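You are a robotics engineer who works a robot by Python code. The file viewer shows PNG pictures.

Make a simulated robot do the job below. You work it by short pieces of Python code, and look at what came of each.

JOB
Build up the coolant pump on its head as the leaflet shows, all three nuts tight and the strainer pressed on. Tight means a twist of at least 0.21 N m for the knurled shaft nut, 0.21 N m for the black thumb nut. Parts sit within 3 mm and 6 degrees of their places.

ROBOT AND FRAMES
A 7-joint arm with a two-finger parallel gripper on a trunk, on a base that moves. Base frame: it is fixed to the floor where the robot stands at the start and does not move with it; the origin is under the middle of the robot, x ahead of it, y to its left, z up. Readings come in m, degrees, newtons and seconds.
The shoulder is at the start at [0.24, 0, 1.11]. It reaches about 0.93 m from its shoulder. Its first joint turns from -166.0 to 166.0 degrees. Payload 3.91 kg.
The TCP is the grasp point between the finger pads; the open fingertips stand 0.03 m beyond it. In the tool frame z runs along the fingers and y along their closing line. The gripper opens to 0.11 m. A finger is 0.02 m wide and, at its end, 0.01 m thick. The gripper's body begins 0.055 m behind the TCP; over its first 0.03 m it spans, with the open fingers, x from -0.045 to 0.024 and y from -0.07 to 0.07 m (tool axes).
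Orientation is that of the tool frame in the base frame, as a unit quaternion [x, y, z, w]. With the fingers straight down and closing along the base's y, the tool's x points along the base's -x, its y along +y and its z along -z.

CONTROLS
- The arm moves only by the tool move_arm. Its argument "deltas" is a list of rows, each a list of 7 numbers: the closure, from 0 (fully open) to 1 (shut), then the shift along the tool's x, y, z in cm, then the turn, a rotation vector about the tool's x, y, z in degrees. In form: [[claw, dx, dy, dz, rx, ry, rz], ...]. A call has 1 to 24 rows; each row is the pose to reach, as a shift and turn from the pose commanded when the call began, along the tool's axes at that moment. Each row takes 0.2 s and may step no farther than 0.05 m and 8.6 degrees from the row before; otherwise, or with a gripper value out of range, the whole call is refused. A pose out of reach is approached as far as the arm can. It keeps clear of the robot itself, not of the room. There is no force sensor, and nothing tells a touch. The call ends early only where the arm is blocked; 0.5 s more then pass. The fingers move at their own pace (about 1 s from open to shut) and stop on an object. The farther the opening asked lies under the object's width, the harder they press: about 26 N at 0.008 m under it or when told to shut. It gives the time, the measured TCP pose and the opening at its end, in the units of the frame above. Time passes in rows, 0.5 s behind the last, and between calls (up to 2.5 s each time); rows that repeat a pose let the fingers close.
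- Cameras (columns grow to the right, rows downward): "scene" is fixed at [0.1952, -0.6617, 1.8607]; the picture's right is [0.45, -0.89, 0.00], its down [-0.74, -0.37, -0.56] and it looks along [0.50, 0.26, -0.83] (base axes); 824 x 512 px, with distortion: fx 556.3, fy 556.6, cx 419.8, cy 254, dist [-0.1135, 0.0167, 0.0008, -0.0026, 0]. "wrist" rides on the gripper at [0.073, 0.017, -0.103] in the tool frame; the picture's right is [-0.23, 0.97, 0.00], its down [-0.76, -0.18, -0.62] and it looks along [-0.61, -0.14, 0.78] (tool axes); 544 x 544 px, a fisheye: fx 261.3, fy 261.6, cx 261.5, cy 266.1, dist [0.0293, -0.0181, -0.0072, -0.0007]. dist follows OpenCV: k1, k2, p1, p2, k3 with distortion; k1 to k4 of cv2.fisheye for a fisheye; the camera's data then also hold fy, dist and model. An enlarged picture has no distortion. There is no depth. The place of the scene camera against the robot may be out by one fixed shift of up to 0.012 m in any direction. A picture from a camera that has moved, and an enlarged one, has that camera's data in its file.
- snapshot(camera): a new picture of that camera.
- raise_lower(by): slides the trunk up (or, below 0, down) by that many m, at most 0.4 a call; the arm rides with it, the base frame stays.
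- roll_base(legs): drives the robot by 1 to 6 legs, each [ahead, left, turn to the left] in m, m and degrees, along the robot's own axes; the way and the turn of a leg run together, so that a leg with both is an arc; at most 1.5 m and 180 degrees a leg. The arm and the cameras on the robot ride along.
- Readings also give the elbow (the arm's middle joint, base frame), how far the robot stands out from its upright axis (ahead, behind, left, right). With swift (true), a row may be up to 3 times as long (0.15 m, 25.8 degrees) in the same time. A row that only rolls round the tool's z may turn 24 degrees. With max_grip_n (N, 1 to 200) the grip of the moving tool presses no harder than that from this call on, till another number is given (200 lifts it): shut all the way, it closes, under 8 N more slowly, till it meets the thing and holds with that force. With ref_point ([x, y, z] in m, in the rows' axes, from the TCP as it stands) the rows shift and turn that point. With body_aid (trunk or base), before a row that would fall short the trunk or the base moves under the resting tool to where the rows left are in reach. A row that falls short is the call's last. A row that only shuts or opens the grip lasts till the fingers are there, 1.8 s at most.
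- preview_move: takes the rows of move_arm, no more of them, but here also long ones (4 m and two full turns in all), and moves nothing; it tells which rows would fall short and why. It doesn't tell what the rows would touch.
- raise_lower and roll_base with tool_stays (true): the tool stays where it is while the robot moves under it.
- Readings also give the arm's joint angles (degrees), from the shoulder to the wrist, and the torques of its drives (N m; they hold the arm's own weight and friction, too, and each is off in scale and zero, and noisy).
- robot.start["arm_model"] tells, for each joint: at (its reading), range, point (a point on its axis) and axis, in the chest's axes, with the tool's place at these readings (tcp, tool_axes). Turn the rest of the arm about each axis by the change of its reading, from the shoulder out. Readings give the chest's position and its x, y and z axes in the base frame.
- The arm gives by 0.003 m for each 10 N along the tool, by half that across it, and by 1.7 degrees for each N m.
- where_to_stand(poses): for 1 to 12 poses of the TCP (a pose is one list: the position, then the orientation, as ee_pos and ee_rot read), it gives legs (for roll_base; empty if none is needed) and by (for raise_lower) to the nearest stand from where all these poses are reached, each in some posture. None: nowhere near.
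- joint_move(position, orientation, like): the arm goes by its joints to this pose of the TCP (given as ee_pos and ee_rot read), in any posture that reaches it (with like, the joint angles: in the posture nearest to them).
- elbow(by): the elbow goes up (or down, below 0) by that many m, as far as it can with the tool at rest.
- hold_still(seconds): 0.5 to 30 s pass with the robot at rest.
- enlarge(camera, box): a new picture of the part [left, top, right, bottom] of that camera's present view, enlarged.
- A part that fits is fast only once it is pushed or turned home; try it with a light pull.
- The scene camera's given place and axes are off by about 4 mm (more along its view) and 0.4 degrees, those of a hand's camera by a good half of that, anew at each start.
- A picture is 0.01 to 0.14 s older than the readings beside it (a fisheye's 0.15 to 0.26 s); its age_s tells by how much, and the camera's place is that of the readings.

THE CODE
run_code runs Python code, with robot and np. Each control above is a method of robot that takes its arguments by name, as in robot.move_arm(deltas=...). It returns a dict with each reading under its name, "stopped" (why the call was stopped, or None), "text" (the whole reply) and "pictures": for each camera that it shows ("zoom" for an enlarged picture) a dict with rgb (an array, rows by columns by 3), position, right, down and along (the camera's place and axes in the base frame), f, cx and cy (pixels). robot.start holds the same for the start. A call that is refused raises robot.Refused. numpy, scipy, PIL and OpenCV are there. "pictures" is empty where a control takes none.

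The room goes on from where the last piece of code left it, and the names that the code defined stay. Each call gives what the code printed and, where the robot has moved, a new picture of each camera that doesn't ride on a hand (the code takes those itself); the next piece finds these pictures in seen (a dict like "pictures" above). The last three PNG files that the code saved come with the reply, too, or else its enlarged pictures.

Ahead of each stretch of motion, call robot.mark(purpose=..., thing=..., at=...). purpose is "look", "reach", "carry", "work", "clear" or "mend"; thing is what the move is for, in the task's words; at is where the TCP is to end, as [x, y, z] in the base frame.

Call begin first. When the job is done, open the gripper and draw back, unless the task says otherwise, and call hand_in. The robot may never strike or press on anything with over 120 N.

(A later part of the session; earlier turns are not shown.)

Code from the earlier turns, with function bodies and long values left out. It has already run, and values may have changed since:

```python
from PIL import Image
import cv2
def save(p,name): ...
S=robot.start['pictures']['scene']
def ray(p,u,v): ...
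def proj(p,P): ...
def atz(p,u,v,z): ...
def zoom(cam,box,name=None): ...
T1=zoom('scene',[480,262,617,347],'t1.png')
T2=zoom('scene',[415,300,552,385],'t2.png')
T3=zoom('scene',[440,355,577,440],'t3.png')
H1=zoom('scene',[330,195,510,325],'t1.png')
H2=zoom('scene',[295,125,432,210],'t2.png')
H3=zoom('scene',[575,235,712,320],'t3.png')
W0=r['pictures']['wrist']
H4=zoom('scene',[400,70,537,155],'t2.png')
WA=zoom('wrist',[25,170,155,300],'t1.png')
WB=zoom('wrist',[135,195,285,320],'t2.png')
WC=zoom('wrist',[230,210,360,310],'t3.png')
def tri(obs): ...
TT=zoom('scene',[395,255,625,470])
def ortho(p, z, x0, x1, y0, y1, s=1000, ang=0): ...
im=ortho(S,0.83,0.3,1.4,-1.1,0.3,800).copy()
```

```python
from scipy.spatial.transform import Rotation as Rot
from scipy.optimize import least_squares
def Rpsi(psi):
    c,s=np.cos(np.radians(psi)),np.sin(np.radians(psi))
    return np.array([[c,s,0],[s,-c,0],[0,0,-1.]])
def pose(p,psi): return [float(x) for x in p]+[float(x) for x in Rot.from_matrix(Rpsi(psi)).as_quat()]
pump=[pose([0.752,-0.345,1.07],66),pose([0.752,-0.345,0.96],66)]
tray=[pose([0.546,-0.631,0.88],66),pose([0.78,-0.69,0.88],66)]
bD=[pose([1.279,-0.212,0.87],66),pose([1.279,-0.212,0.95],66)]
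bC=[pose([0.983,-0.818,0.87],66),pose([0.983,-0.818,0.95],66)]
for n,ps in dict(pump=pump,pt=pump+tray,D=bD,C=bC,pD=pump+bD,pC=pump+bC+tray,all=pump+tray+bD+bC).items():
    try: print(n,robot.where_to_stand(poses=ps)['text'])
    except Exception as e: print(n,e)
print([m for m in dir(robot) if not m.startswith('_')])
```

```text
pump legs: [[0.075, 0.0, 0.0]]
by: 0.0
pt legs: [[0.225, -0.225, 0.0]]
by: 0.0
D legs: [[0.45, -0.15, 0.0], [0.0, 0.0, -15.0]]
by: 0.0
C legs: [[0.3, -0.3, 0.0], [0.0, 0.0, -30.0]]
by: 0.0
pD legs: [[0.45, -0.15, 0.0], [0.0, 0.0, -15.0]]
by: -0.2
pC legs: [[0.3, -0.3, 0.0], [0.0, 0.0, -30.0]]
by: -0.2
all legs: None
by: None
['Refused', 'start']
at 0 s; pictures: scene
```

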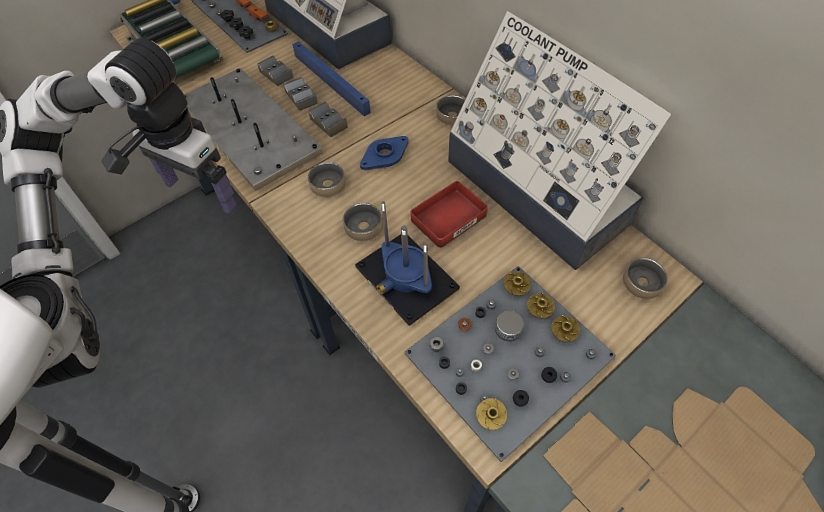

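```python
AM=robot.start['arm_model']
JP=np.array(AM['point']);JA=np.array(AM['axis']);JA/=np.linalg.norm(JA,axis=1)[:,None];J0=np.array(AM['at']);JR=np.array(AM['range'])
def fk(q,full=False):
    R=np.eye(3);t=np.zeros(3);pts=[];axs=[]
    for i in range(7):
        pts.append(R@JP[i]+t);axs.append(R@JA[i])
        Ri=Rot.from_rotvec(JA[i]*np.radians(q[i]-J0[i])).as_matrix()
        t=t+R@(JP[i]-Ri@JP[i]);R=R@Ri
    p=R@np.array(AM['tcp'])+t;Rt=R@np.array(AM['tool_axes']).T
    return (p,Rt,np.array(pts),np.array(axs)) if full else (p,Rt)
p,Rt,pts,axs=fk([0,0,0,0,0,0,0],True);print(p,Rt,pts,axs,sep='\n')
O=np.array([0.752,-0.345,0]);TA=-23.8
ea=np.array([np.cos(np.radians(TA)),np.sin(np.radians(TA)),0]);eb=np.array([-ea[1],ea[0],0]);ez=np.array([0,0,1.])
def tab(a,b,z): return O+a*ea+b*eb+z*ez
def untab(P): P=np.array(P)-O; return np.array([P@ea,P@eb,P[2]])
def ik(P,R,base,q0):
    # base=(x,y,heading,chest z)
    Rb=Rot.from_euler('z',base[2],degrees=True).as_matrix();c=np.array([base[0],base[1],base[3]])+Rb@[0.14,0,0]
    Pc=Rb.T@(P-c);Rc=Rb.T@R
    def f(q):
        p,Rt=fk(q);return np.r_[(p-Pc)*1000,Rot.from_matrix(Rt@Rc.T).as_rotvec()*300,(q-q0)*0.003]
    s=least_squares(f,np.clip(q0,JR[:,0]+1,JR[:,1]-1),bounds=(JR[:,0],JR[:,1]))
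    p,Rt,pts,_=fk(s.x,True)
    return s.x,np.linalg.norm(s.fun[:6]),Rb@pts[3]+c
def test(a,b,zc,items,h=TA):
    B=tab(a,b,0);q=J0.copy()
    for n,P,psi in items:
        q1,e,el=ik(P,Rpsi(psi),(B[0],B[1],h,zc),q)
        print(n,psi,np.round(q1),round(e,1),np.round(untab(el),2))
        if e<1:q=q1
items=[('sp',np.array([0.61,-0.5,0.87]),156),('pumphi',tab(0,0,1.07),156),('pumphi',tab(0,0,1.07),66),('pumplo',tab(0,0,0.96),66),('bA',np.array([0.836,-0.188,0.87]),66),('imp',np.array([0.546,-0.631,0.88]),66),('imp',np.array([0.78,-0.69,0.88]),66),('C',np.array([0.983,-0.818,0.87]),156),('D',np.array([1.279,-0.212,0.87]),156)]
for a,b,zc in [(-0.52,0,1.11),(-0.6,-0.1,1.11),(-0.6,-0.1,1.165)]:
    print(a,b,zc);test(a,b,zc,items)
```

```text
[ 0.0999 -0.0001 -0.9249]
[[-1.      0.      0.    ]
 [ 0.      1.     -0.0001]
 [-0.     -0.0001 -1.    ]]
[[ 0.1     0.      0.1   ]
 [ 0.1     0.      0.    ]
 [ 0.1     0.     -0.1081]
 [ 0.1353 -0.     -0.3599]
 [ 0.0999 -0.     -0.4751]
 [ 0.0999 -0.0001 -0.7199]
 [ 0.0999 -0.0001 -0.7899]]
[[ 0.      0.     -1.    ]
 [ 0.0001 -1.      0.    ]
 [ 0.0001 -0.     -1.    ]
 [ 0.0001 -1.      0.0001]
 [-0.0001 -0.0001 -1.    ]
 [ 0.     -1.      0.0001]
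 [ 0.     -0.0001 -1.    ]]
-0.52 0 1.11
sp 156 [-29.  85.  96. 143.  98.  91.  66.] 0.0 [0.05 0.14 1.07]
pumphi 156 [-63.  87.  55. 138.  65. 115. 101.] 0.0 [-0.09  0.31  1.11]
pumphi 66 [-56.  87.  53. 142.  62. 115. 172.] 59.8 [-0.05  0.28  1.11]
pumplo 66 [-56.  78.  71. 147.  80. 115. 172.] 69.0 [-0.06  0.28  1.04]
bA 66 [-68. 124. 140. 145. 135.  39. 172.] 129.4 [-0.14  0.28  1.29]
imp 66 [ -3.  79.  88. 124.  98.  98. 150.] 0.0 [ 0.07 -0.02  1.04]
imp 66 [-12.  99. 101. 104.  90.  77. 172.] 57.7 [0.08 0.04 1.16]
C 156 [ 21.  85.  66.  11. 115.  86. 149.] 32.6 [ 0.04 -0.16  1.09]
D 156 [-45.  90.  99.  45.  90.  77. 172.] 89.8 [-0.    0.23  1.11]
-0.6 -0.1 1.11
sp 156 [-52.  87.  96. 140.  96.  89.  91.] 0.0 [-0.11  0.16  1.09]
pumphi 156 [-75.  93.  64. 122.  73. 110. 129.] 0.0 [-0.24  0.24  1.14]
pumphi 66 [-62.  89.  58. 137.  69. 115. 172.] 160.3 [-0.16  0.2   1.12]
pumplo 66 [-62.  82.  74. 143.  85. 115. 172.] 163.6 [-0.16  0.2   1.07]
bA 66 [-72. 124. 147. 125. 149.  15. 172.] 162.5 [-0.25  0.19  1.29]
imp 66 [-24.  81.  90. 128.  97.  95. 166.] 0.0 [-0.02  0.01  1.06]
imp 66 [-19. 113. 117. 108.  90.  58. 172.] 108.7 [-0.03 -0.02  1.24]
C 156 [ 12.  86.  75.  11. 106.  82. 157.] 63.2 [-0.02 -0.21  1.09]
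D 156 [-43.  91. 105.  37.  90.  66. 172.] 179.8 [-0.08  0.12  1.11]
-0.6 -0.1 1.165
sp 156 [-51.  84. 105. 138. 105.  85.  92.] 0.0 [-0.11  0.16  1.12]
pumphi 156 [-78.  91.  72. 126.  78. 104. 130.] 0.0 [-0.25  0.24  1.18]
pumphi 66 [-62.  85.  65. 140.  76. 115. 172.] 160.5 [-0.16  0.2   1.15]
pumplo 66 [-62. 124. 122. 145. 114.  49. 172.] 131.4 [-0.19  0.16  1.35]
bA 66 [-71. 124. 147. 127. 147.  19. 172.] 139.7 [-0.24  0.19  1.34]
imp 66 [-24.  79.  98. 127. 104.  90. 167.] 0.0 [-0.02  0.01  1.09]
imp 66 [-12. 115. 130. 106.  90.  45. 172.] 98.6 [-0.03 -0.05  1.3 ]
C 156 [ 12.  82.  75.  11. 107.  78. 157.] 66.9 [-0.02 -0.21  1.12]
D 156 [-43.  88. 108.  36.  90.  62. 172.] 181.4 [-0.07  0.12  1.14]
at 0 s; pictures: none, as the robot has not moved
```

```python
r=robot.preview_move(deltas=[[0.5,0,-10,10,0,0,30],[0.5,-10,-20,20,0,0,60]]);print(r['text'],r.keys())
def ik2(P,R,base,q0,elz=None):
    Rb=Rot.from_euler('z',base[2],degrees=True).as_matrix();c=np.array([base[0],base[1],base[3]])+Rb@[0.14,0,0]
    Pc=Rb.T@(P-c);Rc=Rb.T@R
    def f(q):
        p,Rt=fk(q);return np.r_[(p-Pc)*1000,Rot.from_matrix(Rt@Rc.T).as_rotvec()*300,(q[1]-105)*0.02,(q-q0)*0.001]
    s=least_squares(f,np.clip(q0,JR[:,0]+1,JR[:,1]-1),bounds=(JR[:,0],JR[:,1]))
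    p,Rt,pts,_=fk(s.x,True)
    return s.x,np.linalg.norm(s.fun[:6]),Rb@pts[3]+c
def test(a,b,zc,items,h=TA):
    B=tab(a,b,0);q=np.array([-50,105,110,120,100,70,20.])
    for n,P,psi in items:
        q1,e,el=ik2(P,Rpsi(psi),(B[0],B[1],h,zc),q)
        print(f'{n:7s}',psi,np.round(q1),round(e,1),np.round(untab(el),2))
items=[('sp',np.array([0.61,-0.5,0.87]),246),('pumphi',tab(0,0,1.08),246),('pumplo',tab(0,0,0.96),246),('bA',np.array([0.836,-0.188,0.87]),246),('bB',np.array([0.91,-0.043,0.87]),246),('cover',np.array([1.06,-0.122,0.87]),246),('imp',np.array([0.546,-0.631,0.88]),246),('imp',np.array([0.78,-0.69,0.88]),246),('C',np.array([0.983,-0.818,0.87]),200),('D',np.array([1.279,-0.212,0.87]),200)]
for a,b,zc in [(-0.51,0.22,1.11),(-0.6,0.0,1.11),(-0.52,-0.15,1.11)]:
    print(a,b,zc);test(a,b,zc,items)
```

```text
every row is in reach dict_keys(['stopped', 'text', 'every row is in reach', 'pictures'])
-0.51 0.22 1.11
sp      246 [ 12. 105. 106. 111.  81.  70. -29.] 0.0 [0.07 0.12 1.19]
pumphi  246 [-28. 105.  67. 126.  64.  98. -13.] 0.0 [0.05 0.35 1.22]
pumplo  246 [-29. 105.  87. 133.  77.  82. -14.] 0.0 [0.05 0.36 1.21]
bA      246 [-61. 105. 103. 144.  91.  71.   8.] 0.0 [-0.07  0.51  1.2 ]
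bB      246 [-89. 105. 103. 139.  89.  70.  42.] 0.0 [-0.23  0.57  1.2 ]
cover   246 [-65. 105. 107. 109.  81.  70.  50.] 0.0 [-0.09  0.52  1.19]
imp     246 [ 35. 105. 113.  80.  70.  71. -18.] 0.0 [ 0.   -0.01  1.19]
imp     246 [ 31. 104. 129.  50.  52.  72.  20.] 0.0 [0.02 0.01 1.18]
C       200 [34. 88. 96. 11. 86. 73. 91.] 126.0 [ 0.01 -0.01  1.09]
D       200 [-19. 102. 147.  34.  34.  73. 136.] 0.0 [0.08 0.32 1.15]
-0.6 0.0 1.11
sp      246 [-29. 105. 103. 132.  87.  70. -11.] 0.0 [-0.04  0.14  1.2 ]
pumphi  246 [-66. 105.  68. 124.  65.  99.  27.] 0.0 [-0.19  0.3   1.22]
pumplo  246 [-67. 105.  87. 131.  77.  82.  27.] 0.0 [-0.19  0.3   1.2 ]
bA      246 [-83. 105. 105. 121.  84.  70.  55.] 0.0 [-0.28  0.34  1.19]
bB      246 [-89. 105. 108. 101.  78.  70.  83.] 0.0 [-0.32  0.35  1.19]
cover   246 [-59. 105. 121.  66.  63.  70.  92.] 0.0 [-0.15  0.29  1.18]
imp     246 [ -5. 105. 104. 114.  82.  71. -16.] 0.0 [-0.01 -0.01  1.19]
imp     246 [ -5. 105. 114.  77.  69.  71.  24.] 0.0 [-0.01 -0.    1.19]
C       200 [ 18.  88.  93.  11.  89.  77. 106.] 92.6 [-0.03 -0.15  1.09]
D       200 [-28.  89. 112.  11.  69.  74. 154.] 110.9 [-0.03  0.14  1.09]
-0.52 -0.15 1.11
sp      246 [-59.  98. 102. 147.  91.  78.   3.] 42.4 [-0.07  0.14  1.16]
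pumphi  246 [-98. 105.  65. 131.  62.  98.  52.] 0.0 [-0.3   0.19  1.22]
pumplo  246 [-99. 105.  85. 138.  76.  82.  51.] 0.0 [-0.3   0.2   1.21]
bA      246 [-103.  105.  105.  116.   83.   70.   81.] 0.0 [-0.33  0.2   1.19]
bB      246 [-97. 105. 112.  85.  72.  70. 108.] 0.0 [-0.29  0.2   1.19]
cover   246 [-66. 104. 128.  54.  54.  70. 114.] 0.0 [-0.11  0.16  1.18]
imp     246 [-27. 105. 100. 145.  90.  72. -26.] 0.0 [ 0.05 -0.02  1.2 ]
imp     246 [-33. 105. 105. 110.  80.  71.  17.] 0.0 [0.03 0.01 1.19]
C       200 [  6. 102. 147.  34.  34.  73. 111.] 0.0 [ 0.07 -0.21  1.15]
D       200 [-40.  88. 102.  11.  80.  74. 165.] 112.4 [0.02 0.05 1.09]
at 0 s; pictures: scene
```

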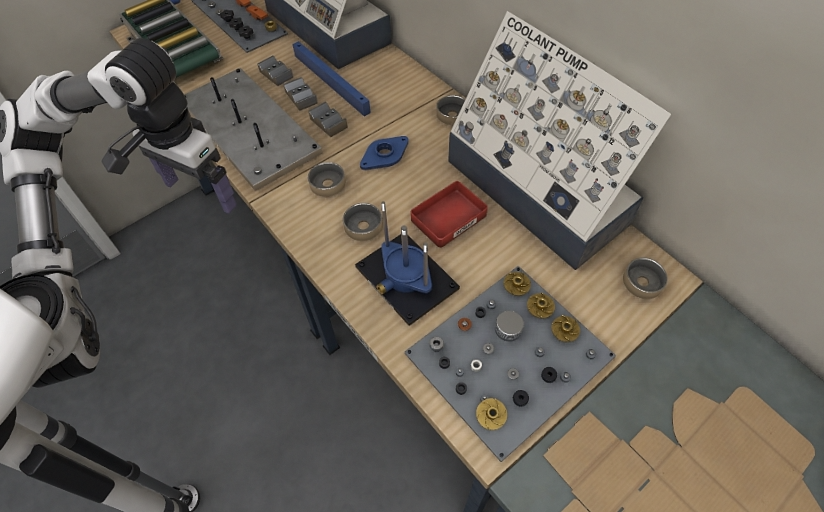

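```python
def crop(p,box,k=3):
    im=Image.fromarray(p['rgb']).crop(box);return im.resize((im.width*k,im.height*k),Image.BICUBIC)
def nopic(): Image.new('RGB',(8,8)).save('none.png')
H6=zoom('scene',[345,220,482,305],'t1.png'); H7=zoom('scene',[325,195,462,280],'t2.png')
print(H6['f'],T2['f'])
crop(T2,(60,90,500,440),2).save('t3.png')
```

```text
3336.5 3281.5
at 0 s; pictures: t1.png, t2.png, t3.png
```

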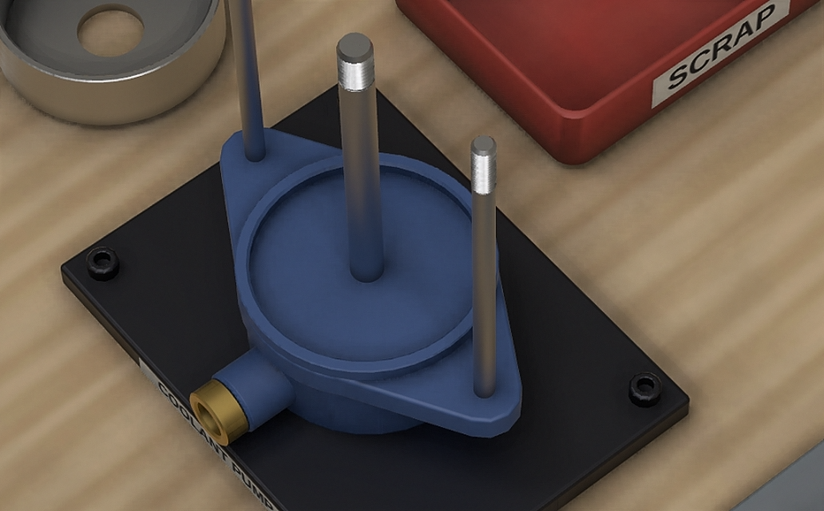

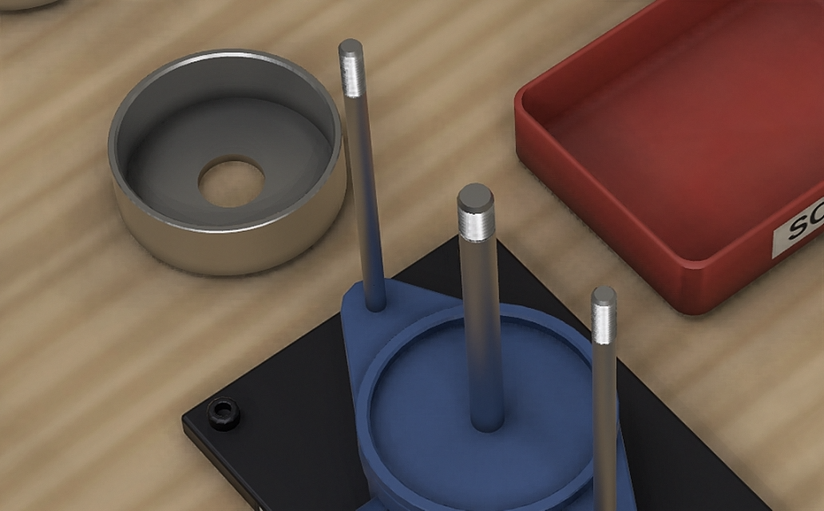

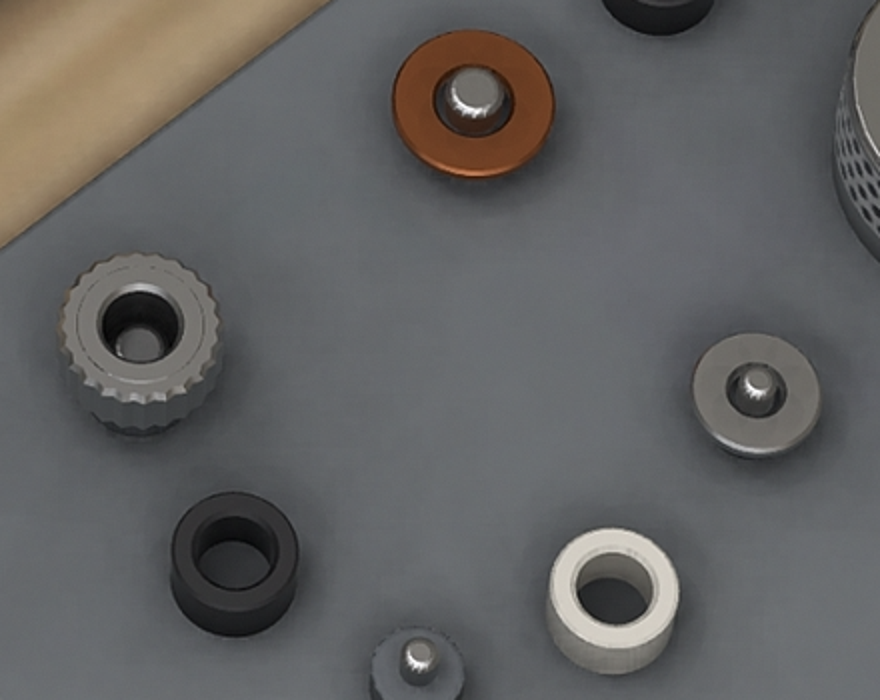

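```python
LOG=[]
def show(r):
    print(r['text'].replace('\n',' | '))
robot.mark(purpose='reach',thing='first black spacer',at=[0.63,-0.63,1.244])
r=robot.roll_base(legs=[[0.2465,-0.2806,-23.8]]);show(r);LAST=r
r=robot.snapshot(camera='wrist'); W1=r['pictures']['wrist'];print(r.keys())
Image.fromarray(W1['rgb']).resize((816,816),Image.BICUBIC).save('w.png')
```

```text
clock: 2.9 | ee_pos: [0.6324, -0.631, 1.2447] | ee_rot: [0.206, 0.979, 0.001, 0.0] | opening: 0.11 | joint angles: [-45.8, 113.3, 47.1, 112.5, 48.0, 115.2, 94.2] | joint torques: [-0.01, 7.33, -4.38, -3.79, 0.02, -0.13, -0.03] | elbow: [0.7123, -0.3237, 1.275] | trunk travel left (down, up): [-0.625, 0.057] | robot x, y, heading: [0.1849, -0.3244, -23.6] | stands out: [0.579, 0.34, 0.34, 0.34] | chest position: [0.316, -0.3816, 1.11] | chest axes: [[0.9159, -0.4014, 0.0003], [0.4014, 0.9159, -0.0002], [-0.0002, 0.0003, 1.0]]
dict_keys(['stopped', 'text', 'taken', 'pictures'])
at 3 s; pictures: scene, w.png
```

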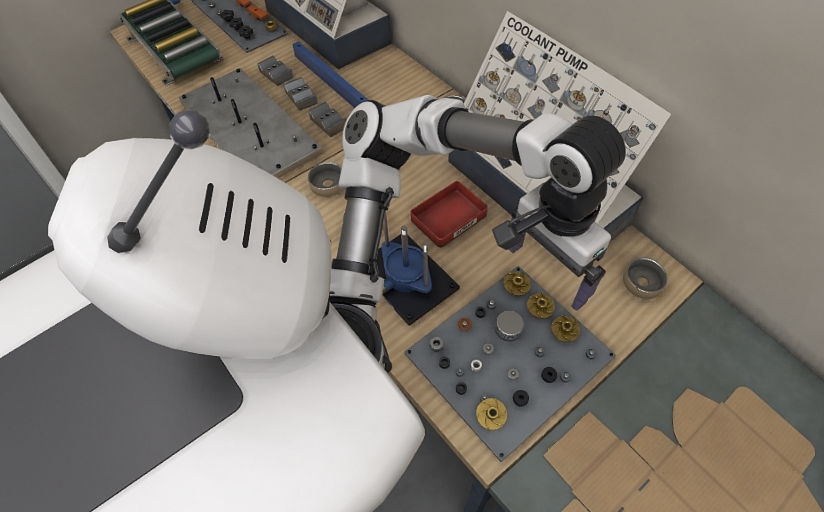

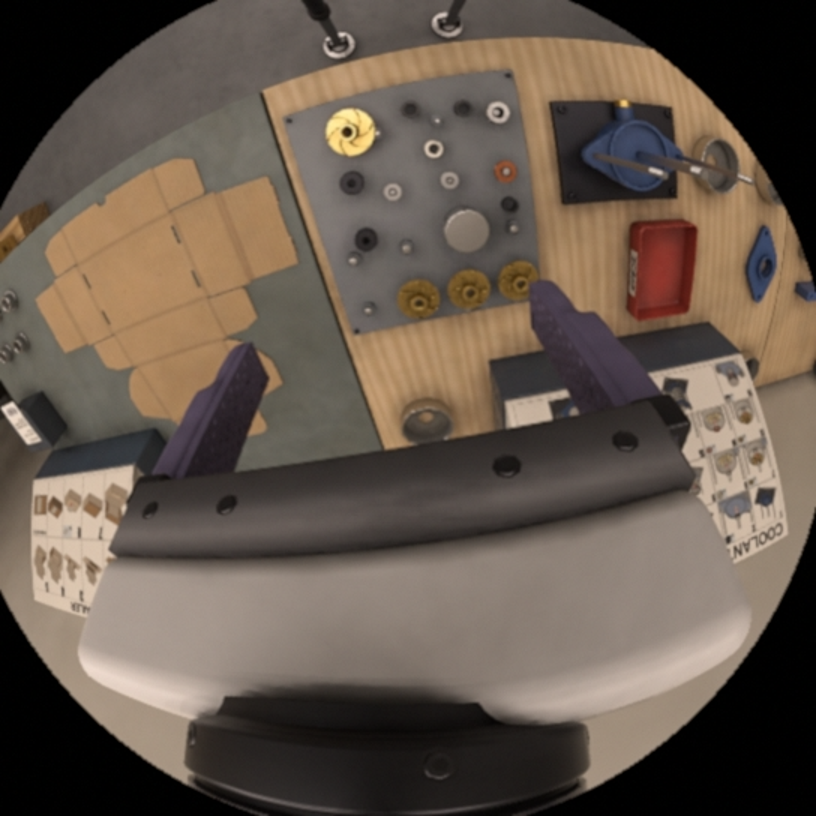

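```python
def wz(p,P,half,name=None,cam='wrist'):
    u,v=proj(p,np.array(P,float)); 
    if cam=='wrist':
        u=np.clip(u,half,544-half);v=np.clip(v,half,544-half)
        return zoom(cam,[u-half,v-half,u+half,v+half],name)
    hv=half*512/824
    u=np.clip(u,half,824-half);v=np.clip(v,hv,512-hv)
    return zoom(cam,[u-half,v-hv,u+half,v+hv],name)
W1a=zoom('wrist',[185,35,365,230],'t1.png');W1b=zoom('wrist',[360,50,510,150],'t2.png');W1c=zoom('wrist',[240,235,330,325],'t3.png')
print(W1a['f'],W1b['f'],W1c['f'])
```

```text
464.0 315.8 1528.4
at 3 s; pictures: t1.png, t2.png, t3.png
```

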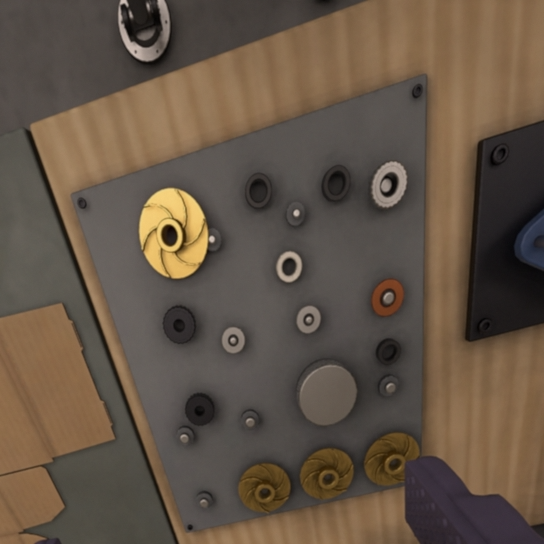

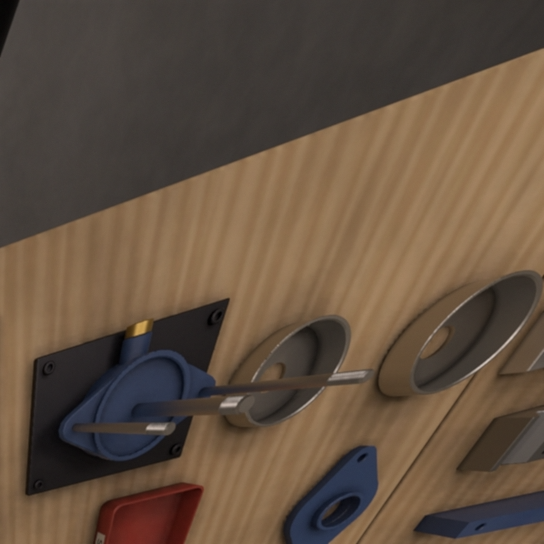

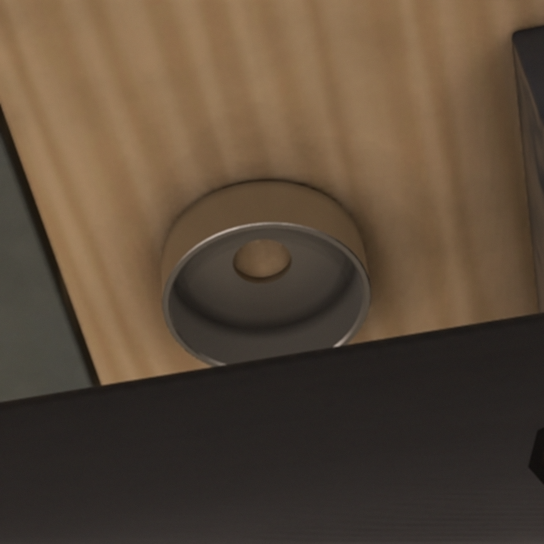

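```python
print({k:W1[k] for k in ('position','right','down','along')})
def camR(p): 
    M=np.array([p['right'],p['down'],p['along']]).T
    return Rot.from_matrix(M).as_matrix()
def corr(p,x):
    # x: shift (m) and turn (rad) in the camera's own axes
    R=camR(p);q=dict(p);q['position']=np.array(p['position'])+R@x[:3];R2=R@Rot.from_rotvec(x[3:6]).as_matrix()
    q['right'],q['down'],q['along']=R2.T;return q
OBS=[]  # (view, picture, name, u, v)
def add(view,p,**k):
    for n,(u,v) in k.items(): OBS.append((view,p,n,u,v))
add('S',T2,pA=(457,11),cu=(297,135),w1=(438,280),w2=(588,434),pB=(750,295),pC=(269,414),k3=(390,67),k1=(177,365),wh=(367,381),nut=(130,251),st=(567,135))
add('S',T3,k2=(130,186),pD=(268,244),n1=(481,248),n2=(646,112),pE=(747,122),i0=(315,335))
add('S',T1,i1=(224,107),i2=(367,238),i3=(517,376),t4=(226,42))
add('S',TT,t1=(388,466),t2=(172,222),t3=(644,232))
add('S',H6,sh=(354,45),rR=(484,143),s1=(102,260),s3=(645,385))
add('S',H7,rL=(350,45),bA=(231,181));add('S',H1,s2=(371,473));add('S',H2,bB=(201,348));add('S',H3,bC=(401,274))
add('W1',W1a,t1=(83,203),t2=(417,91),t3=(190,527),s2=(500,154),s3=(485,326),wh=(289,267),cu=(388,298),w1=(308,320),w2=(233,341),st=(327,395),i0=(170,235),i3=(264,493),i2=(329,479),i1=(396,464),nut=(389,185),k2=(258,190),k1=(335,183),k3=(388,351),n1=(179,325),n2=(200,410),pC=(296,213),pD=(212,239),pA=(391,387),pB=(250,420),pE=(185,436))
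add('W1',W1b,rR=(172,428),sh=(247,403),rL=(371,375),s1=(216,316));add('W1',W1c,bC=(262,260))
add('W0',WB,s1=(322,183),s2=(59,144),rL=(235,444),bA=(443,274));add('W0',WC,bB=(355,312))
add('W0',WA,t1=(117,154),t2=(449,209),t3=(258,419),wh=(339,273),cu=(438,325),st=(381,373),i0=(202,217),nut=(417,261))
def bundle(OBS,verbose=True):
    names=sorted({o[2] for o in OBS}); names=[n for n in names if len({o[0] for o in OBS if o[2]==n})>1]
    ob=[o for o in OBS if o[2] in names]; views=sorted({o[0] for o in ob if o[0]!='S'})
    X0=np.array([tri([(o[1],o[3],o[4]) for o in ob if o[2]==n])[0] for n in names])
    def un(x): return x[:6],x[6:12],x[12:12+6*len(views)].reshape(-1,6),x[12+6*len(views):].reshape(-1,3)
    def f(x):
        xs,xw,xv,X=un(x);res=[];cache={}
        for v,p,n,u,w in ob:
            if id(p) not in cache: cache[id(p)]=corr(p,xs if v=='S' else xw+xv[views.index(v)])
            res.append((proj(cache[id(p)],X[names.index(n)])-[u,w])/(1.5 if v=='S' else 1.0))
        return np.r_[np.concatenate(res),xs[:3]/0.008,xs[3:]/0.007,xw[:3]/0.002,xw[3:]/0.003,(xv/[.0005,.0005,.0005,.001,.001,.001]).ravel()]
    s=least_squares(f,np.r_[np.zeros(12+6*len(views)),X0.ravel()],loss='soft_l1',x_scale=1e-3)
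    xs,xw,xv,X=un(s.x)
    if verbose: print('rms',np.sqrt(np.mean(s.fun[:2*len(ob)]**2)),'\nscene',xs,'\nwrist',xw,'\n',xv)
    return xs,xw,dict(zip(names,X))
XS,XW,PT=bundle(OBS)
for n,P in PT.items(): print(n,P,untab(P))
```

```text
{'position': array([ 0.5731, -0.5851,  1.3475]), 'right': array([0.599 , 0.8008, 0.0008]), 'down': array([ 0.6254, -0.4684,  0.6241]), 'along': array([ 0.5001, -0.3733, -0.7814])}
rms 0.45844018774917344 
scene [-0.0003  0.0017 -0.0026 -0.0004 -0.0089  0.0004] 
wrist [ 0.0002 -0.0001  0.     -0.0017 -0.0018 -0.0002] 
 [[-0.      0.     -0.0001  0.     -0.0001  0.    ]
 [ 0.     -0.      0.0001 -0.0002 -0.0001 -0.0001]]
bA [ 0.8209 -0.1844  0.8422] [-0.0018  0.1747  0.8422]
bB [ 0.8947 -0.0395  0.8416] [0.0073 0.3371 0.8416]
bC [ 0.9662 -0.8061  0.8415] [ 0.382  -0.3355  0.8415]
cu [ 0.6885 -0.5013  0.8616] [ 0.005  -0.1687  0.8616]
i0 [ 0.542  -0.6248  0.8695] [-0.0792 -0.3407  0.8695]
i1 [ 0.8323 -0.5592  0.86  ] [ 0.1599 -0.1636  0.86  ]
i2 [ 0.8    -0.6242  0.8677] [ 0.1566 -0.2361  0.8677]
i3 [ 0.7677 -0.6879  0.8757] [ 0.1527 -0.3074  0.8757]
k1 [ 0.5954 -0.5012  0.8597] [-0.0803 -0.2062  0.8597]
k2 [ 0.5626 -0.5519  0.8613] [-0.0898 -0.2657  0.8613]
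k3 [ 0.7257 -0.5193  0.8636] [ 0.0463 -0.1701  0.8636]
n1 [ 0.5941 -0.6608  0.8634] [-0.017  -0.3526  0.8634]
n2 [ 0.6621 -0.6922  0.8626] [ 0.0579 -0.354   0.8626]
nut [ 0.6202 -0.4714  0.8704] [-0.0696 -0.1689  0.8704]
pA [ 0.7551 -0.5312  0.8661] [ 0.078  -0.1692  0.8661]
pB [ 0.7002 -0.6585  0.8659] [ 0.0791 -0.3078  0.8659]
pC [ 0.592  -0.5356  0.8639] [-0.0695 -0.2389  0.8639]
pD [ 0.5645 -0.5995  0.863 ] [-0.0688 -0.3085  0.863 ]
pE [ 0.6746 -0.7228  0.8608] [ 0.0817 -0.377   0.8608]
rL [ 0.7668 -0.2806  1.035 ] [-0.0124  0.0649  1.035 ]
rR [ 0.7156 -0.3986  1.0369] [-0.0117 -0.0637  1.0369]
s1 [ 0.7216 -0.241   0.8551] [-0.0698  0.0829  0.8551]
s2 [ 0.6559 -0.3932  0.8564] [-0.0685 -0.0829  0.8564]
s3 [ 0.7631 -0.4384  0.8548] [ 0.0478 -0.081   0.8548]
sh [ 0.741  -0.3398  1.0206] [-0.0122  0.0004  1.0206]
st [ 0.723  -0.5839  0.8737] [ 0.0699 -0.2303  0.8737]
t1 [ 0.4839 -0.6694  0.8501] [-0.1144 -0.405   0.8501]
t2 [ 0.5878 -0.4286  0.8504] [-0.1165 -0.1427  0.8504]
t3 [ 0.7615 -0.79    0.8496] [ 0.1883 -0.4033  0.8496]
w1 [ 0.6603 -0.5654  0.8629] [ 0.0051 -0.2387  0.8629]
w2 [ 0.6335 -0.6293  0.8611] [ 0.0063 -0.308   0.8611]
wh [ 0.6183 -0.5585  0.8597] [-0.0362 -0.2493  0.8597]
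at 3 s; pictures: none, as the robot has not moved
```

```python
O=np.array([0.741,-0.340,0]);TA=-23.5
ea=np.array([np.cos(np.radians(TA)),np.sin(np.radians(TA)),0]);eb=np.array([-ea[1],ea[0],0])
from scipy.interpolate import CubicSpline,PchipInterpolator
CMD=dict(p=np.array([0.6324,-0.631,1.2444]),R=Rpsi(156.25),psi=156.25,w=0.11)
def rows_to_deltas(rows):
    D=[]
    for p,R,w in rows:
        d=CMD['R'].T@(p-CMD['p'])*100; rv=Rot.from_matrix(CMD['R'].T@R).as_rotvec(degrees=True)
        D.append([float(np.clip(1-w/0.11,0,1))]+[float(x) for x in d]+[float(x) for x in rv])
    return D
def measured(r):
    R=Rot.from_quat(r['ee_rot']).as_matrix();return np.array(r['ee_pos']),R
def brief(r):
    p,R=measured(r);dr=Rot.from_matrix(R@CMD['R'].T).as_rotvec(degrees=True)
    print(f"t={r['clock']} pos={p} err_mm={np.round((p-CMD['p'])*1000,1)} drot={np.round(dr,2)} psi={CMD['psi']:.1f} open={r['opening']} elbow={np.round(untab(r['elbow']),2)} q={r['joint angles']} tq={r['joint torques']} chest z={r['chest position'][2]} stopped={r['stopped']}")
def send(rows,psi,quiet=False,**kw):
    global LAST
    r=robot.move_arm(deltas=rows_to_deltas(rows),**kw)
    CMD.update(p=rows[-1][0].copy(),R=rows[-1][1].copy(),w=rows[-1][2],psi=psi)
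    LAST=r;LOG.append((dict(CMD),{k:v for k,v in r.items() if k!='pictures'}))
    if not quiet or r['stopped']: brief(r)
    if r['stopped']: print(r['text']); raise RuntimeError('stopped')
    return r
def plan(way,psi=None,w=None,vmax=0.042,rmax=8.0,blend=0.04,turn=(0,1),wspan=(0,1),n=None,vend=None):
    # polyline through way with rounded corners, eased in and out
    P=[CMD['p']]+[np.array(x,float) for x in way]; pts=[P[0]]
    for i in range(1,len(P)-1):
        a,b,c=P[i-1],P[i],P[i+1];la,lc=np.linalg.norm(b-a),np.linalg.norm(c-b)
        bl=blend[i-1] if np.ndim(blend) else blend
        s=b+(a-b)*min(bl/max(la,1e-9),0.5 if i>1 else 0.9);e=b+(c-b)*min(bl/max(lc,1e-9),0.5 if i<len(P)-2 else 0.9)
        for t in np.linspace(0,1,20): pts.append((1-t)**2*s+2*t*(1-t)*b+t*t*e)
    pts.append(P[-1]);pts=np.array(pts);L=np.r_[0,np.cumsum(np.linalg.norm(np.diff(pts,axis=0),axis=1)+1e-9)]
    psi0=CMD['psi'];psi=psi0 if psi is None else psi;w0=CMD['w'];w=w0 if w is None else w
    def ease(t,k=0.25):
        t=np.clip(t,0,1);v=1/(1-k)
        return np.where(t<k,v*t*t/(2*k),np.where(t>1-k,1-v*(1-t)**2/(2*k),v*(t-k/2)))
    for N in range(n or 2,200):
        t=np.arange(1,N+1)/N;s=ease(t)
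        X=np.stack([np.interp(s*L[-1],L,pts[:,j]) for j in range(3)],1)
        ps=psi0+(psi-psi0)*ease((t-turn[0])/(turn[1]-turn[0]),0.15)
        ws=w0+(w-w0)*np.clip((t-wspan[0])/(wspan[1]-wspan[0]),0,1)
        if np.linalg.norm(np.diff(np.r_[[P[0]],X],axis=0),axis=1).max()<=vmax and np.abs(np.diff(np.r_[psi0,ps])).max()<=rmax: break
    return [(X[i],Rpsi(ps[i]),ws[i],ps[i]) for i in range(N)]
def run(rows,**kw):
    k=int(np.ceil(len(rows)/24));m=int(np.ceil(len(rows)/k))
    for i in range(0,len(rows),m):
        part=rows[i:i+m];r=send([x[:3] for x in part],part[-1][3],quiet=i+m<len(rows),**kw)
    return r
def go(way,psi=None,w=None,grip=None,**kw):
    return run(plan(way,psi,w,**kw),**({} if grip is None else dict(max_grip_n=grip)))
def snap(): return robot.snapshot(camera='wrist')['pictures']['wrist']
robot.mark(purpose='reach',thing='first black spacer',at=[0.7257,-0.5193,0.88])
go([[0.7257,-0.5193,0.96]],psi=175,w=0.04)
W2=snap();Image.fromarray(W2['rgb']).resize((816,816),Image.BICUBIC).save('w.png')
W2a=wz(W2,PT['k3'],50,'t1.png')
```

```text
t=5.6 pos=[ 0.7257 -0.5203  0.9613] err_mm=[ 0.  -1.   1.3] drot=[ 0.1  -0.23  0.07] psi=175.0 open=0.0403 elbow=[-0.15  0.13  1.16] q=[-75.1, 96.9, 82.6, 135.5, 80.2, 90.3, 100.3] tq=[0.58, 8.34, -5.46, -1.61, -0.05, 0.12, 0.03] chest z=1.1113 stopped=None
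at 6 s; pictures: scene, w.png, t1.png
```

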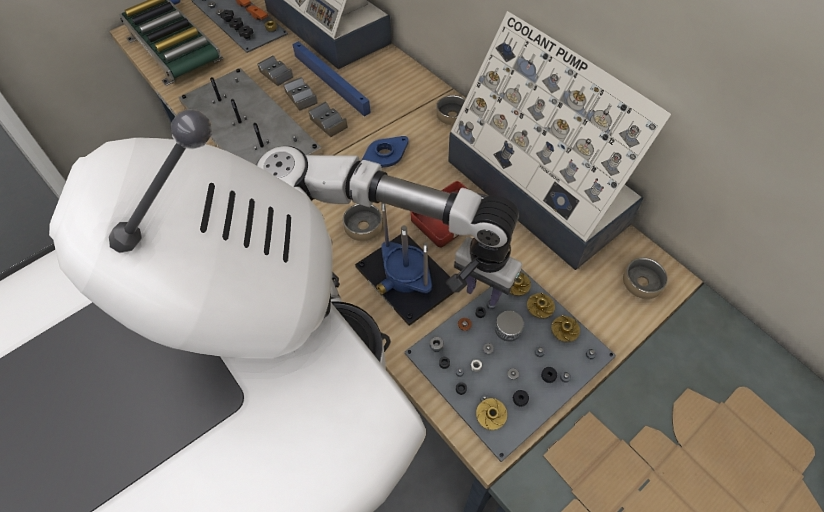

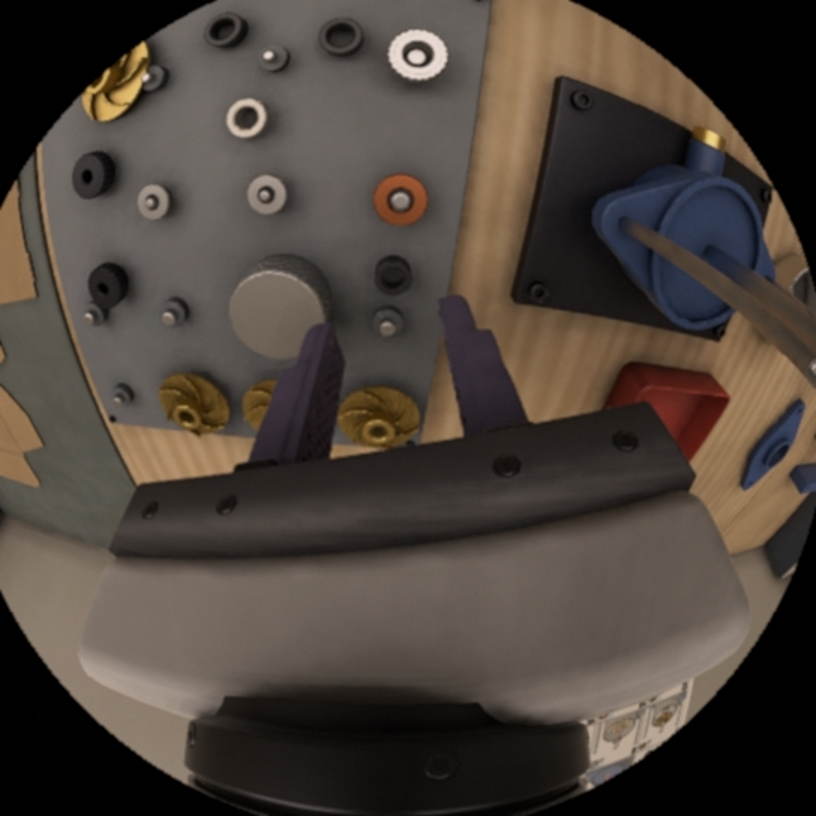

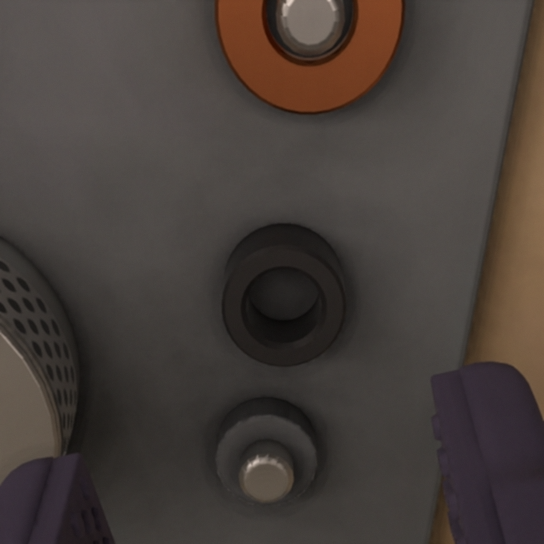

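```python
from scipy.ndimage import map_coordinates,gaussian_filter
def prep(p):
    if '_f' not in p:
        im=p['rgb'].astype(np.float32)
        p['_f']=[gaussian_filter(im[...,c],1.0) for c in range(3)]
    return p['_f']
def circ(c,r,ang,R=None):
    a=np.radians(ang);d=np.stack([np.cos(a),np.sin(a),0*a],-1)
    if R is not None:d=d@R.T
    return np.array(c)+r*d
def edges(p,pc,P,P2,search,pol=0,thr=1.0):
    # P curve points, P2 the same points moved outward a little. returns found uv, normals, ok
    uv=proj(pc,P);t=np.gradient(uv,axis=0);n=np.stack([t[:,1],-t[:,0]],1);n/=np.linalg.norm(n,axis=1)[:,None]+1e-12
    n*=np.sign(np.sum((proj(pc,P2)-uv)*n,1))[:,None]
    s=np.arange(-search-1,search+1.01,0.5);Q=uv[:,None]+s[None,:,None]*n[:,None]
    v=np.stack([map_coordinates(ch,[Q[...,1],Q[...,0]],order=1,mode='nearest') for ch in prep(p)],-1)
    g=np.gradient(v,0.5,axis=1)
    m=np.linalg.norm(g,axis=-1)/1.73 if pol==0 else np.maximum(pol*g.mean(-1),0)
    loc=(m[:,1:-1]>=m[:,:-2])&(m[:,1:-1]>m[:,2:])
    sc=np.where(loc,m[:,1:-1]*np.exp(-0.5*(s[1:-1]/search)**2),0);k=sc.argmax(1)+1;i=np.arange(len(k))
    a,b,c=m[i,k-1],m[i,k],m[i,k+1];off=s[k]+0.5*np.clip(0.5*(a-c)/(a-2*b+c-1e-9),-1,1)
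    h,w=p['rgb'].shape[:2]
    ok=(sc.max(1)>thr)&(uv[:,0]>3)&(uv[:,0]<w-4)&(uv[:,1]>3)&(uv[:,1]<h-4)
    return uv+off[:,None]*n,n,ok
def C(p): return corr(p,XS if p['rgb'].shape[1]>600 else XW)
def fitcurves(items,x0,prior=None,searches=(8,5,3,2),cam=None):
    # items: (picture, fn(x)->(P,P2), polarity)
    x=np.array(x0,float);x0=x.copy();pcs=[(cam or C)(it[0]) for it in items]
    for se in searches:
        E=[edges(it[0],pc,*it[1](x),se,it[2]) for it,pc in zip(items,pcs)]
        def f(x):
            r=[np.sum((proj(pc,it[1](x)[0])-e[0])*e[1],1)[e[2]] for it,pc,e in zip(items,pcs,E)]
            if prior is not None: r.append((x-x0)/np.array(prior))
            return np.concatenate(r)
        s=least_squares(f,x,loss='cauchy',f_scale=max(0.5,se/4),x_scale=1e-3);x=s.x
    return x,float(np.median(np.abs(s.fun))),sum(e[2].sum() for e in E)
def ring(fn,a0=0,a1=360,n=72,R=None):
    ang=np.linspace(a0,a1,n,endpoint=(a1-a0)<359)
    def g(x):
        c,r=fn(x);return circ(c,r,ang,R),circ(c,r+1e-4,ang,R)
    return g
def draw(p,curves,k=1,pc=None,gain=1.0,box=None):
    im=np.clip(255*(p['rgb']/255.)**(1/gain),0,255).astype(np.uint8)
    im=cv2.resize(im,None,fx=k,fy=k,interpolation=cv2.INTER_CUBIC);pc=pc or C(p)
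    for j,P in enumerate(curves):
        for u,v in proj(pc,np.atleast_2d(P)):
            if abs(u)<1e4 and abs(v)<1e4: cv2.circle(im,(int(((u+.5)*k-.5)*16),int(((v+.5)*k-.5)*16)),12,[(0,255,0),(255,0,0),(0,200,255),(255,255,0),(255,0,255)][j%5],-1,cv2.LINE_AA,4)
    im=Image.fromarray(im)
    return im if box is None else im.crop([b*k for b in box])
def hcat(ims,name):
    W_=sum(i.width for i in ims);H_=max(i.height for i in ims);o=Image.new('RGB',(W_,H_));x=0
    for i in ims:o.paste(i,(x,0));x+=i.width
    o.save(name)
A36=np.arange(0,360,10.)
W2z={n:wz(W2,PT[n],45) for n in ['cu','w1','w2','wh','nut','k1','k2','n1','n2','i1','st','i3','pB']}
W2z['k3']=W2a
hcat([draw(W2z[n],[PT[n]],gain=1.3).resize((400,400)) for n in ['cu','w1','wh']],'t1.png')
hcat([draw(W2z[n],[PT[n]],gain=1.3).resize((400,400)) for n in ['i1','st','n2']],'t2.png')
```

```text
at 6 s; pictures: t1.png, t2.png
```

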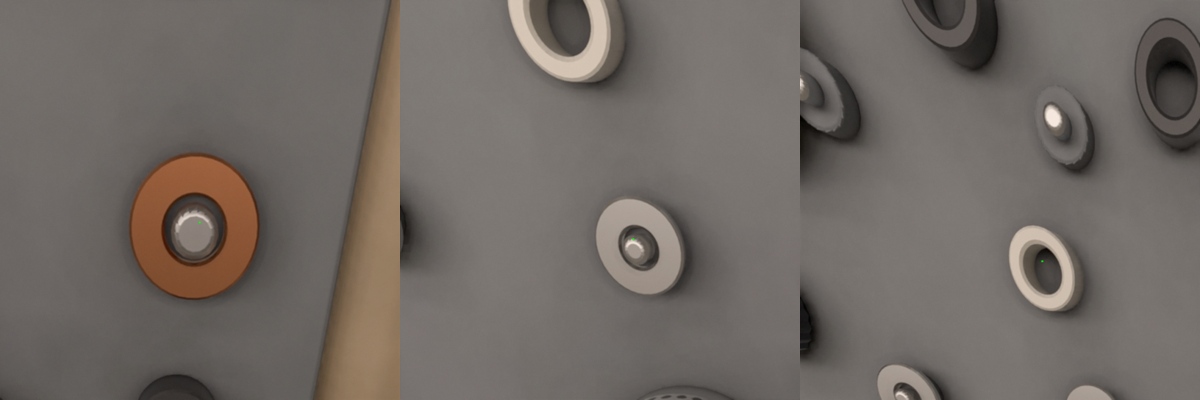

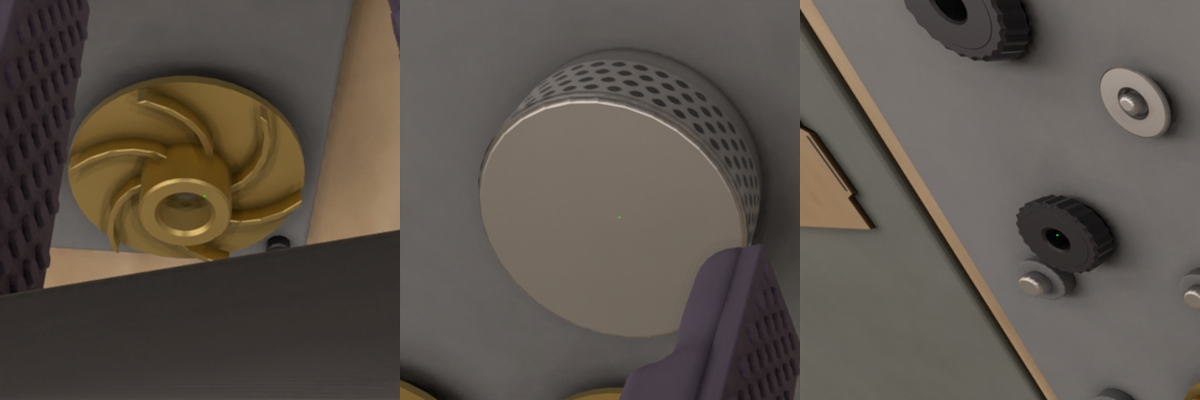

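```python
s_=1.36
def a4(view,p,s=1.36,**k): add(view,p,**{n:((u+.5)*s-.5,(v+.5)*s-.5) for n,(u,v) in k.items()})
a4('W2',W2z['cu'],cu=(194,232));a4('W2',W2z['w1'],w1=(235,250));a4('W2',W2z['wh'],wh=(243,267),pC=(253,119));a4('W2',W2z['i1'],i1=(185,212));a4('W2',W2z['st'],st=(212,218));a4('W2',W2z['n2'],n2=(256,239),pE=(231,286),w2=(326,104))
add('W2',W2a,k3=(284,305),pA=(266,479))
XS,XW,PT=bundle(OBS)
for n in ['k3','k1','k2','wh','cu','w1','w2','i0','i1','i2','i3','st','n1','n2','nut','sh','rL','rR','bA','bB','bC','t1','t2']: print(n,PT[n])
def facing(p,c): 
    d=C(p)['position']-c; return np.degrees(np.arctan2(d[1],d[0]))
c=PT['k3'];fa=facing(W2a,c);fs=facing(T2,c)
items=[(W2a,ring(lambda x:(x[:3],x[3]),fa+80,fa+280),0),(W2a,ring(lambda x:([x[0],x[1],x[2]-x[4]],x[3]),fa-70,fa+70),0),
       (T2,ring(lambda x:(x[:3],x[3]),fs+90,fs+270),0),(T2,ring(lambda x:([x[0],x[1],x[2]-x[4]],x[3]),fs-70,fs+70),0)]
x,e,n=fitcurves(items,[*c,0.0105,0.012]);print(x,e,n)
hcat([draw(W2a,[it[1](x)[0] for it in items[:2]],2,gain=2,box=(200,200,370,390)),draw(T2,[it[1](x)[0] for it in items[2:]],3,gain=2,box=(330,10,450,130))],'t1.png')
```

```text
rms 0.551288654014236 
scene [-0.0011  0.0022 -0.0035  0.0019 -0.0067 -0.0003] 
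wrist [ 0.0015  0.0008  0.0007 -0.0046 -0.0017  0.0005] 
 [[ 0.     -0.      0.      0.0001  0.0001  0.0001]
 [-0.0001  0.0002  0.0002 -0.0006 -0.0004  0.    ]
 [ 0.0002 -0.0001 -0.0002  0.0002  0.0002 -0.0001]]
k3 [ 0.733  -0.519   0.8563]
k1 [ 0.5987 -0.5017  0.8582]
k2 [ 0.5658 -0.5525  0.8598]
wh [ 0.6213 -0.5587  0.8581]
cu [ 0.6921 -0.5019  0.8603]
w1 [ 0.6645 -0.5661  0.8602]
w2 [ 0.6364 -0.6303  0.8609]
i0 [ 0.5449 -0.6256  0.868 ]
i1 [ 0.8294 -0.5611  0.8702]
i2 [ 0.8037 -0.6252  0.867 ]
i3 [ 0.7713 -0.689   0.875 ]
st [ 0.7252 -0.585   0.8725]
n1 [ 0.5973 -0.6617  0.862 ]
n2 [ 0.6652 -0.6933  0.8624]
nut [ 0.6235 -0.4719  0.869 ]
sh [ 0.7443 -0.3397  1.0199]
rL [ 0.7702 -0.2804  1.0345]
rR [ 0.7187 -0.3987  1.0363]
bA [ 0.8254 -0.184   0.8407]
bB [ 0.8998 -0.0384  0.84  ]
bC [ 0.9702 -0.8078  0.8417]
t1 [ 0.4866 -0.6704  0.8484]
t2 [ 0.5911 -0.4289  0.8487]
[ 0.7331 -0.5194  0.8572  0.0105  0.0109] 0.3274060498119393 288
at 6 s; pictures: t1.png
```

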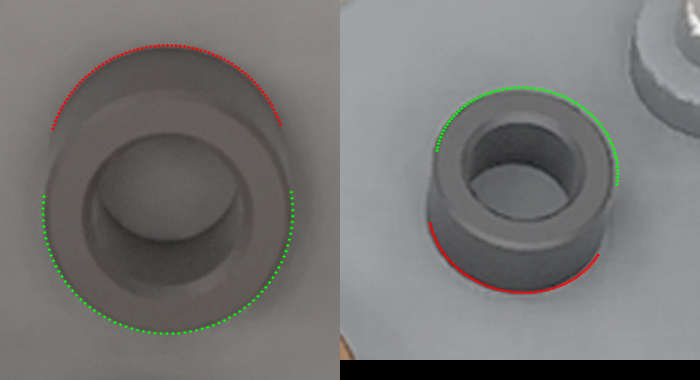

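```python
HEs=[]
def he_add(r,p):
    t,R=measured(r);HEs.append((R.T@(np.array(p['position'])-t),R.T@camR(p)))
he_add(robot.start,W0);he_add(LAST,W2)
t1_=np.array([0.6324,-0.631,1.2447]);he_add(dict(ee_pos=t1_,ee_rot=[0.206,0.979,0.001,0.0]),W1)
for t,R in HEs: print(t,R.T.ravel())
HEt=np.mean([h[0] for h in HEs],0);HER=Rot.from_matrix([h[1] for h in HEs]).mean().as_matrix()
def toolcam(p):
    q=dict(p);q['position']=HEt;q['right'],q['down'],q['along']=HER.T;return corr(q,XW)
def toolpose(p):
    R=camR(p)@HER.T;return np.array(p['position'])-R@HEt,R
print(toolpose(W2))
def seg(a,b,n=15): return np.linspace(a,b,n)
def tips(w):
    out=[]
    for s in (1,-1):
        y0,y1=s*w/2,s*(w/2+0.01)
        out.append(np.r_[seg([.01,y0,.03],[.01,y1,.03],8),seg([.01,y0,.03],[-.01,y0,.03]),seg([.01,y1,.03],[-.01,y1,.03]),seg([.01,y0,.03],[.01,y0,0]),seg([-.01,y0,.03],[-.01,y0,0])])
    return out
fL=wz(toolcam(W2),[0,-0.022,0.015],45);fR=wz(toolcam(W2),[0,0.022,0.015],45)
hcat([draw(f,tips(0.04),pc=toolcam(f),gain=1.8) for f in (fL,fR)],'t1.png')
hcat([draw(f,tips(0.04),pc=toolcam(f),gain=1.8) for f in ()]+[Image.fromarray(wz(S,[0.7257,-0.5193,0.95],70,cam='scene')['rgb'])],'t2.png')
```

```text
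[ 0.0739  0.0174 -0.1024] [-0.2277  0.9737  0.0003 -0.7613 -0.1778 -0.6235 -0.6071 -0.1422  0.7818]
[ 0.0727  0.0179 -0.1018] [-0.2267  0.974  -0.0006 -0.7615 -0.1776 -0.6233 -0.6072 -0.1409  0.782 ]
[ 0.0728  0.0183 -0.1027] [-0.2255  0.9742  0.001  -0.7609 -0.1754 -0.6247 -0.6085 -0.1416  0.7808]
(array([ 0.7261, -0.5202,  0.9608]), array([[-0.9963,  0.086 ,  0.0037],
       [ 0.086 ,  0.9963,  0.0028],
       [-0.0034,  0.0031, -1.    ]]))
at 6 s; pictures: t1.png, t2.png
```

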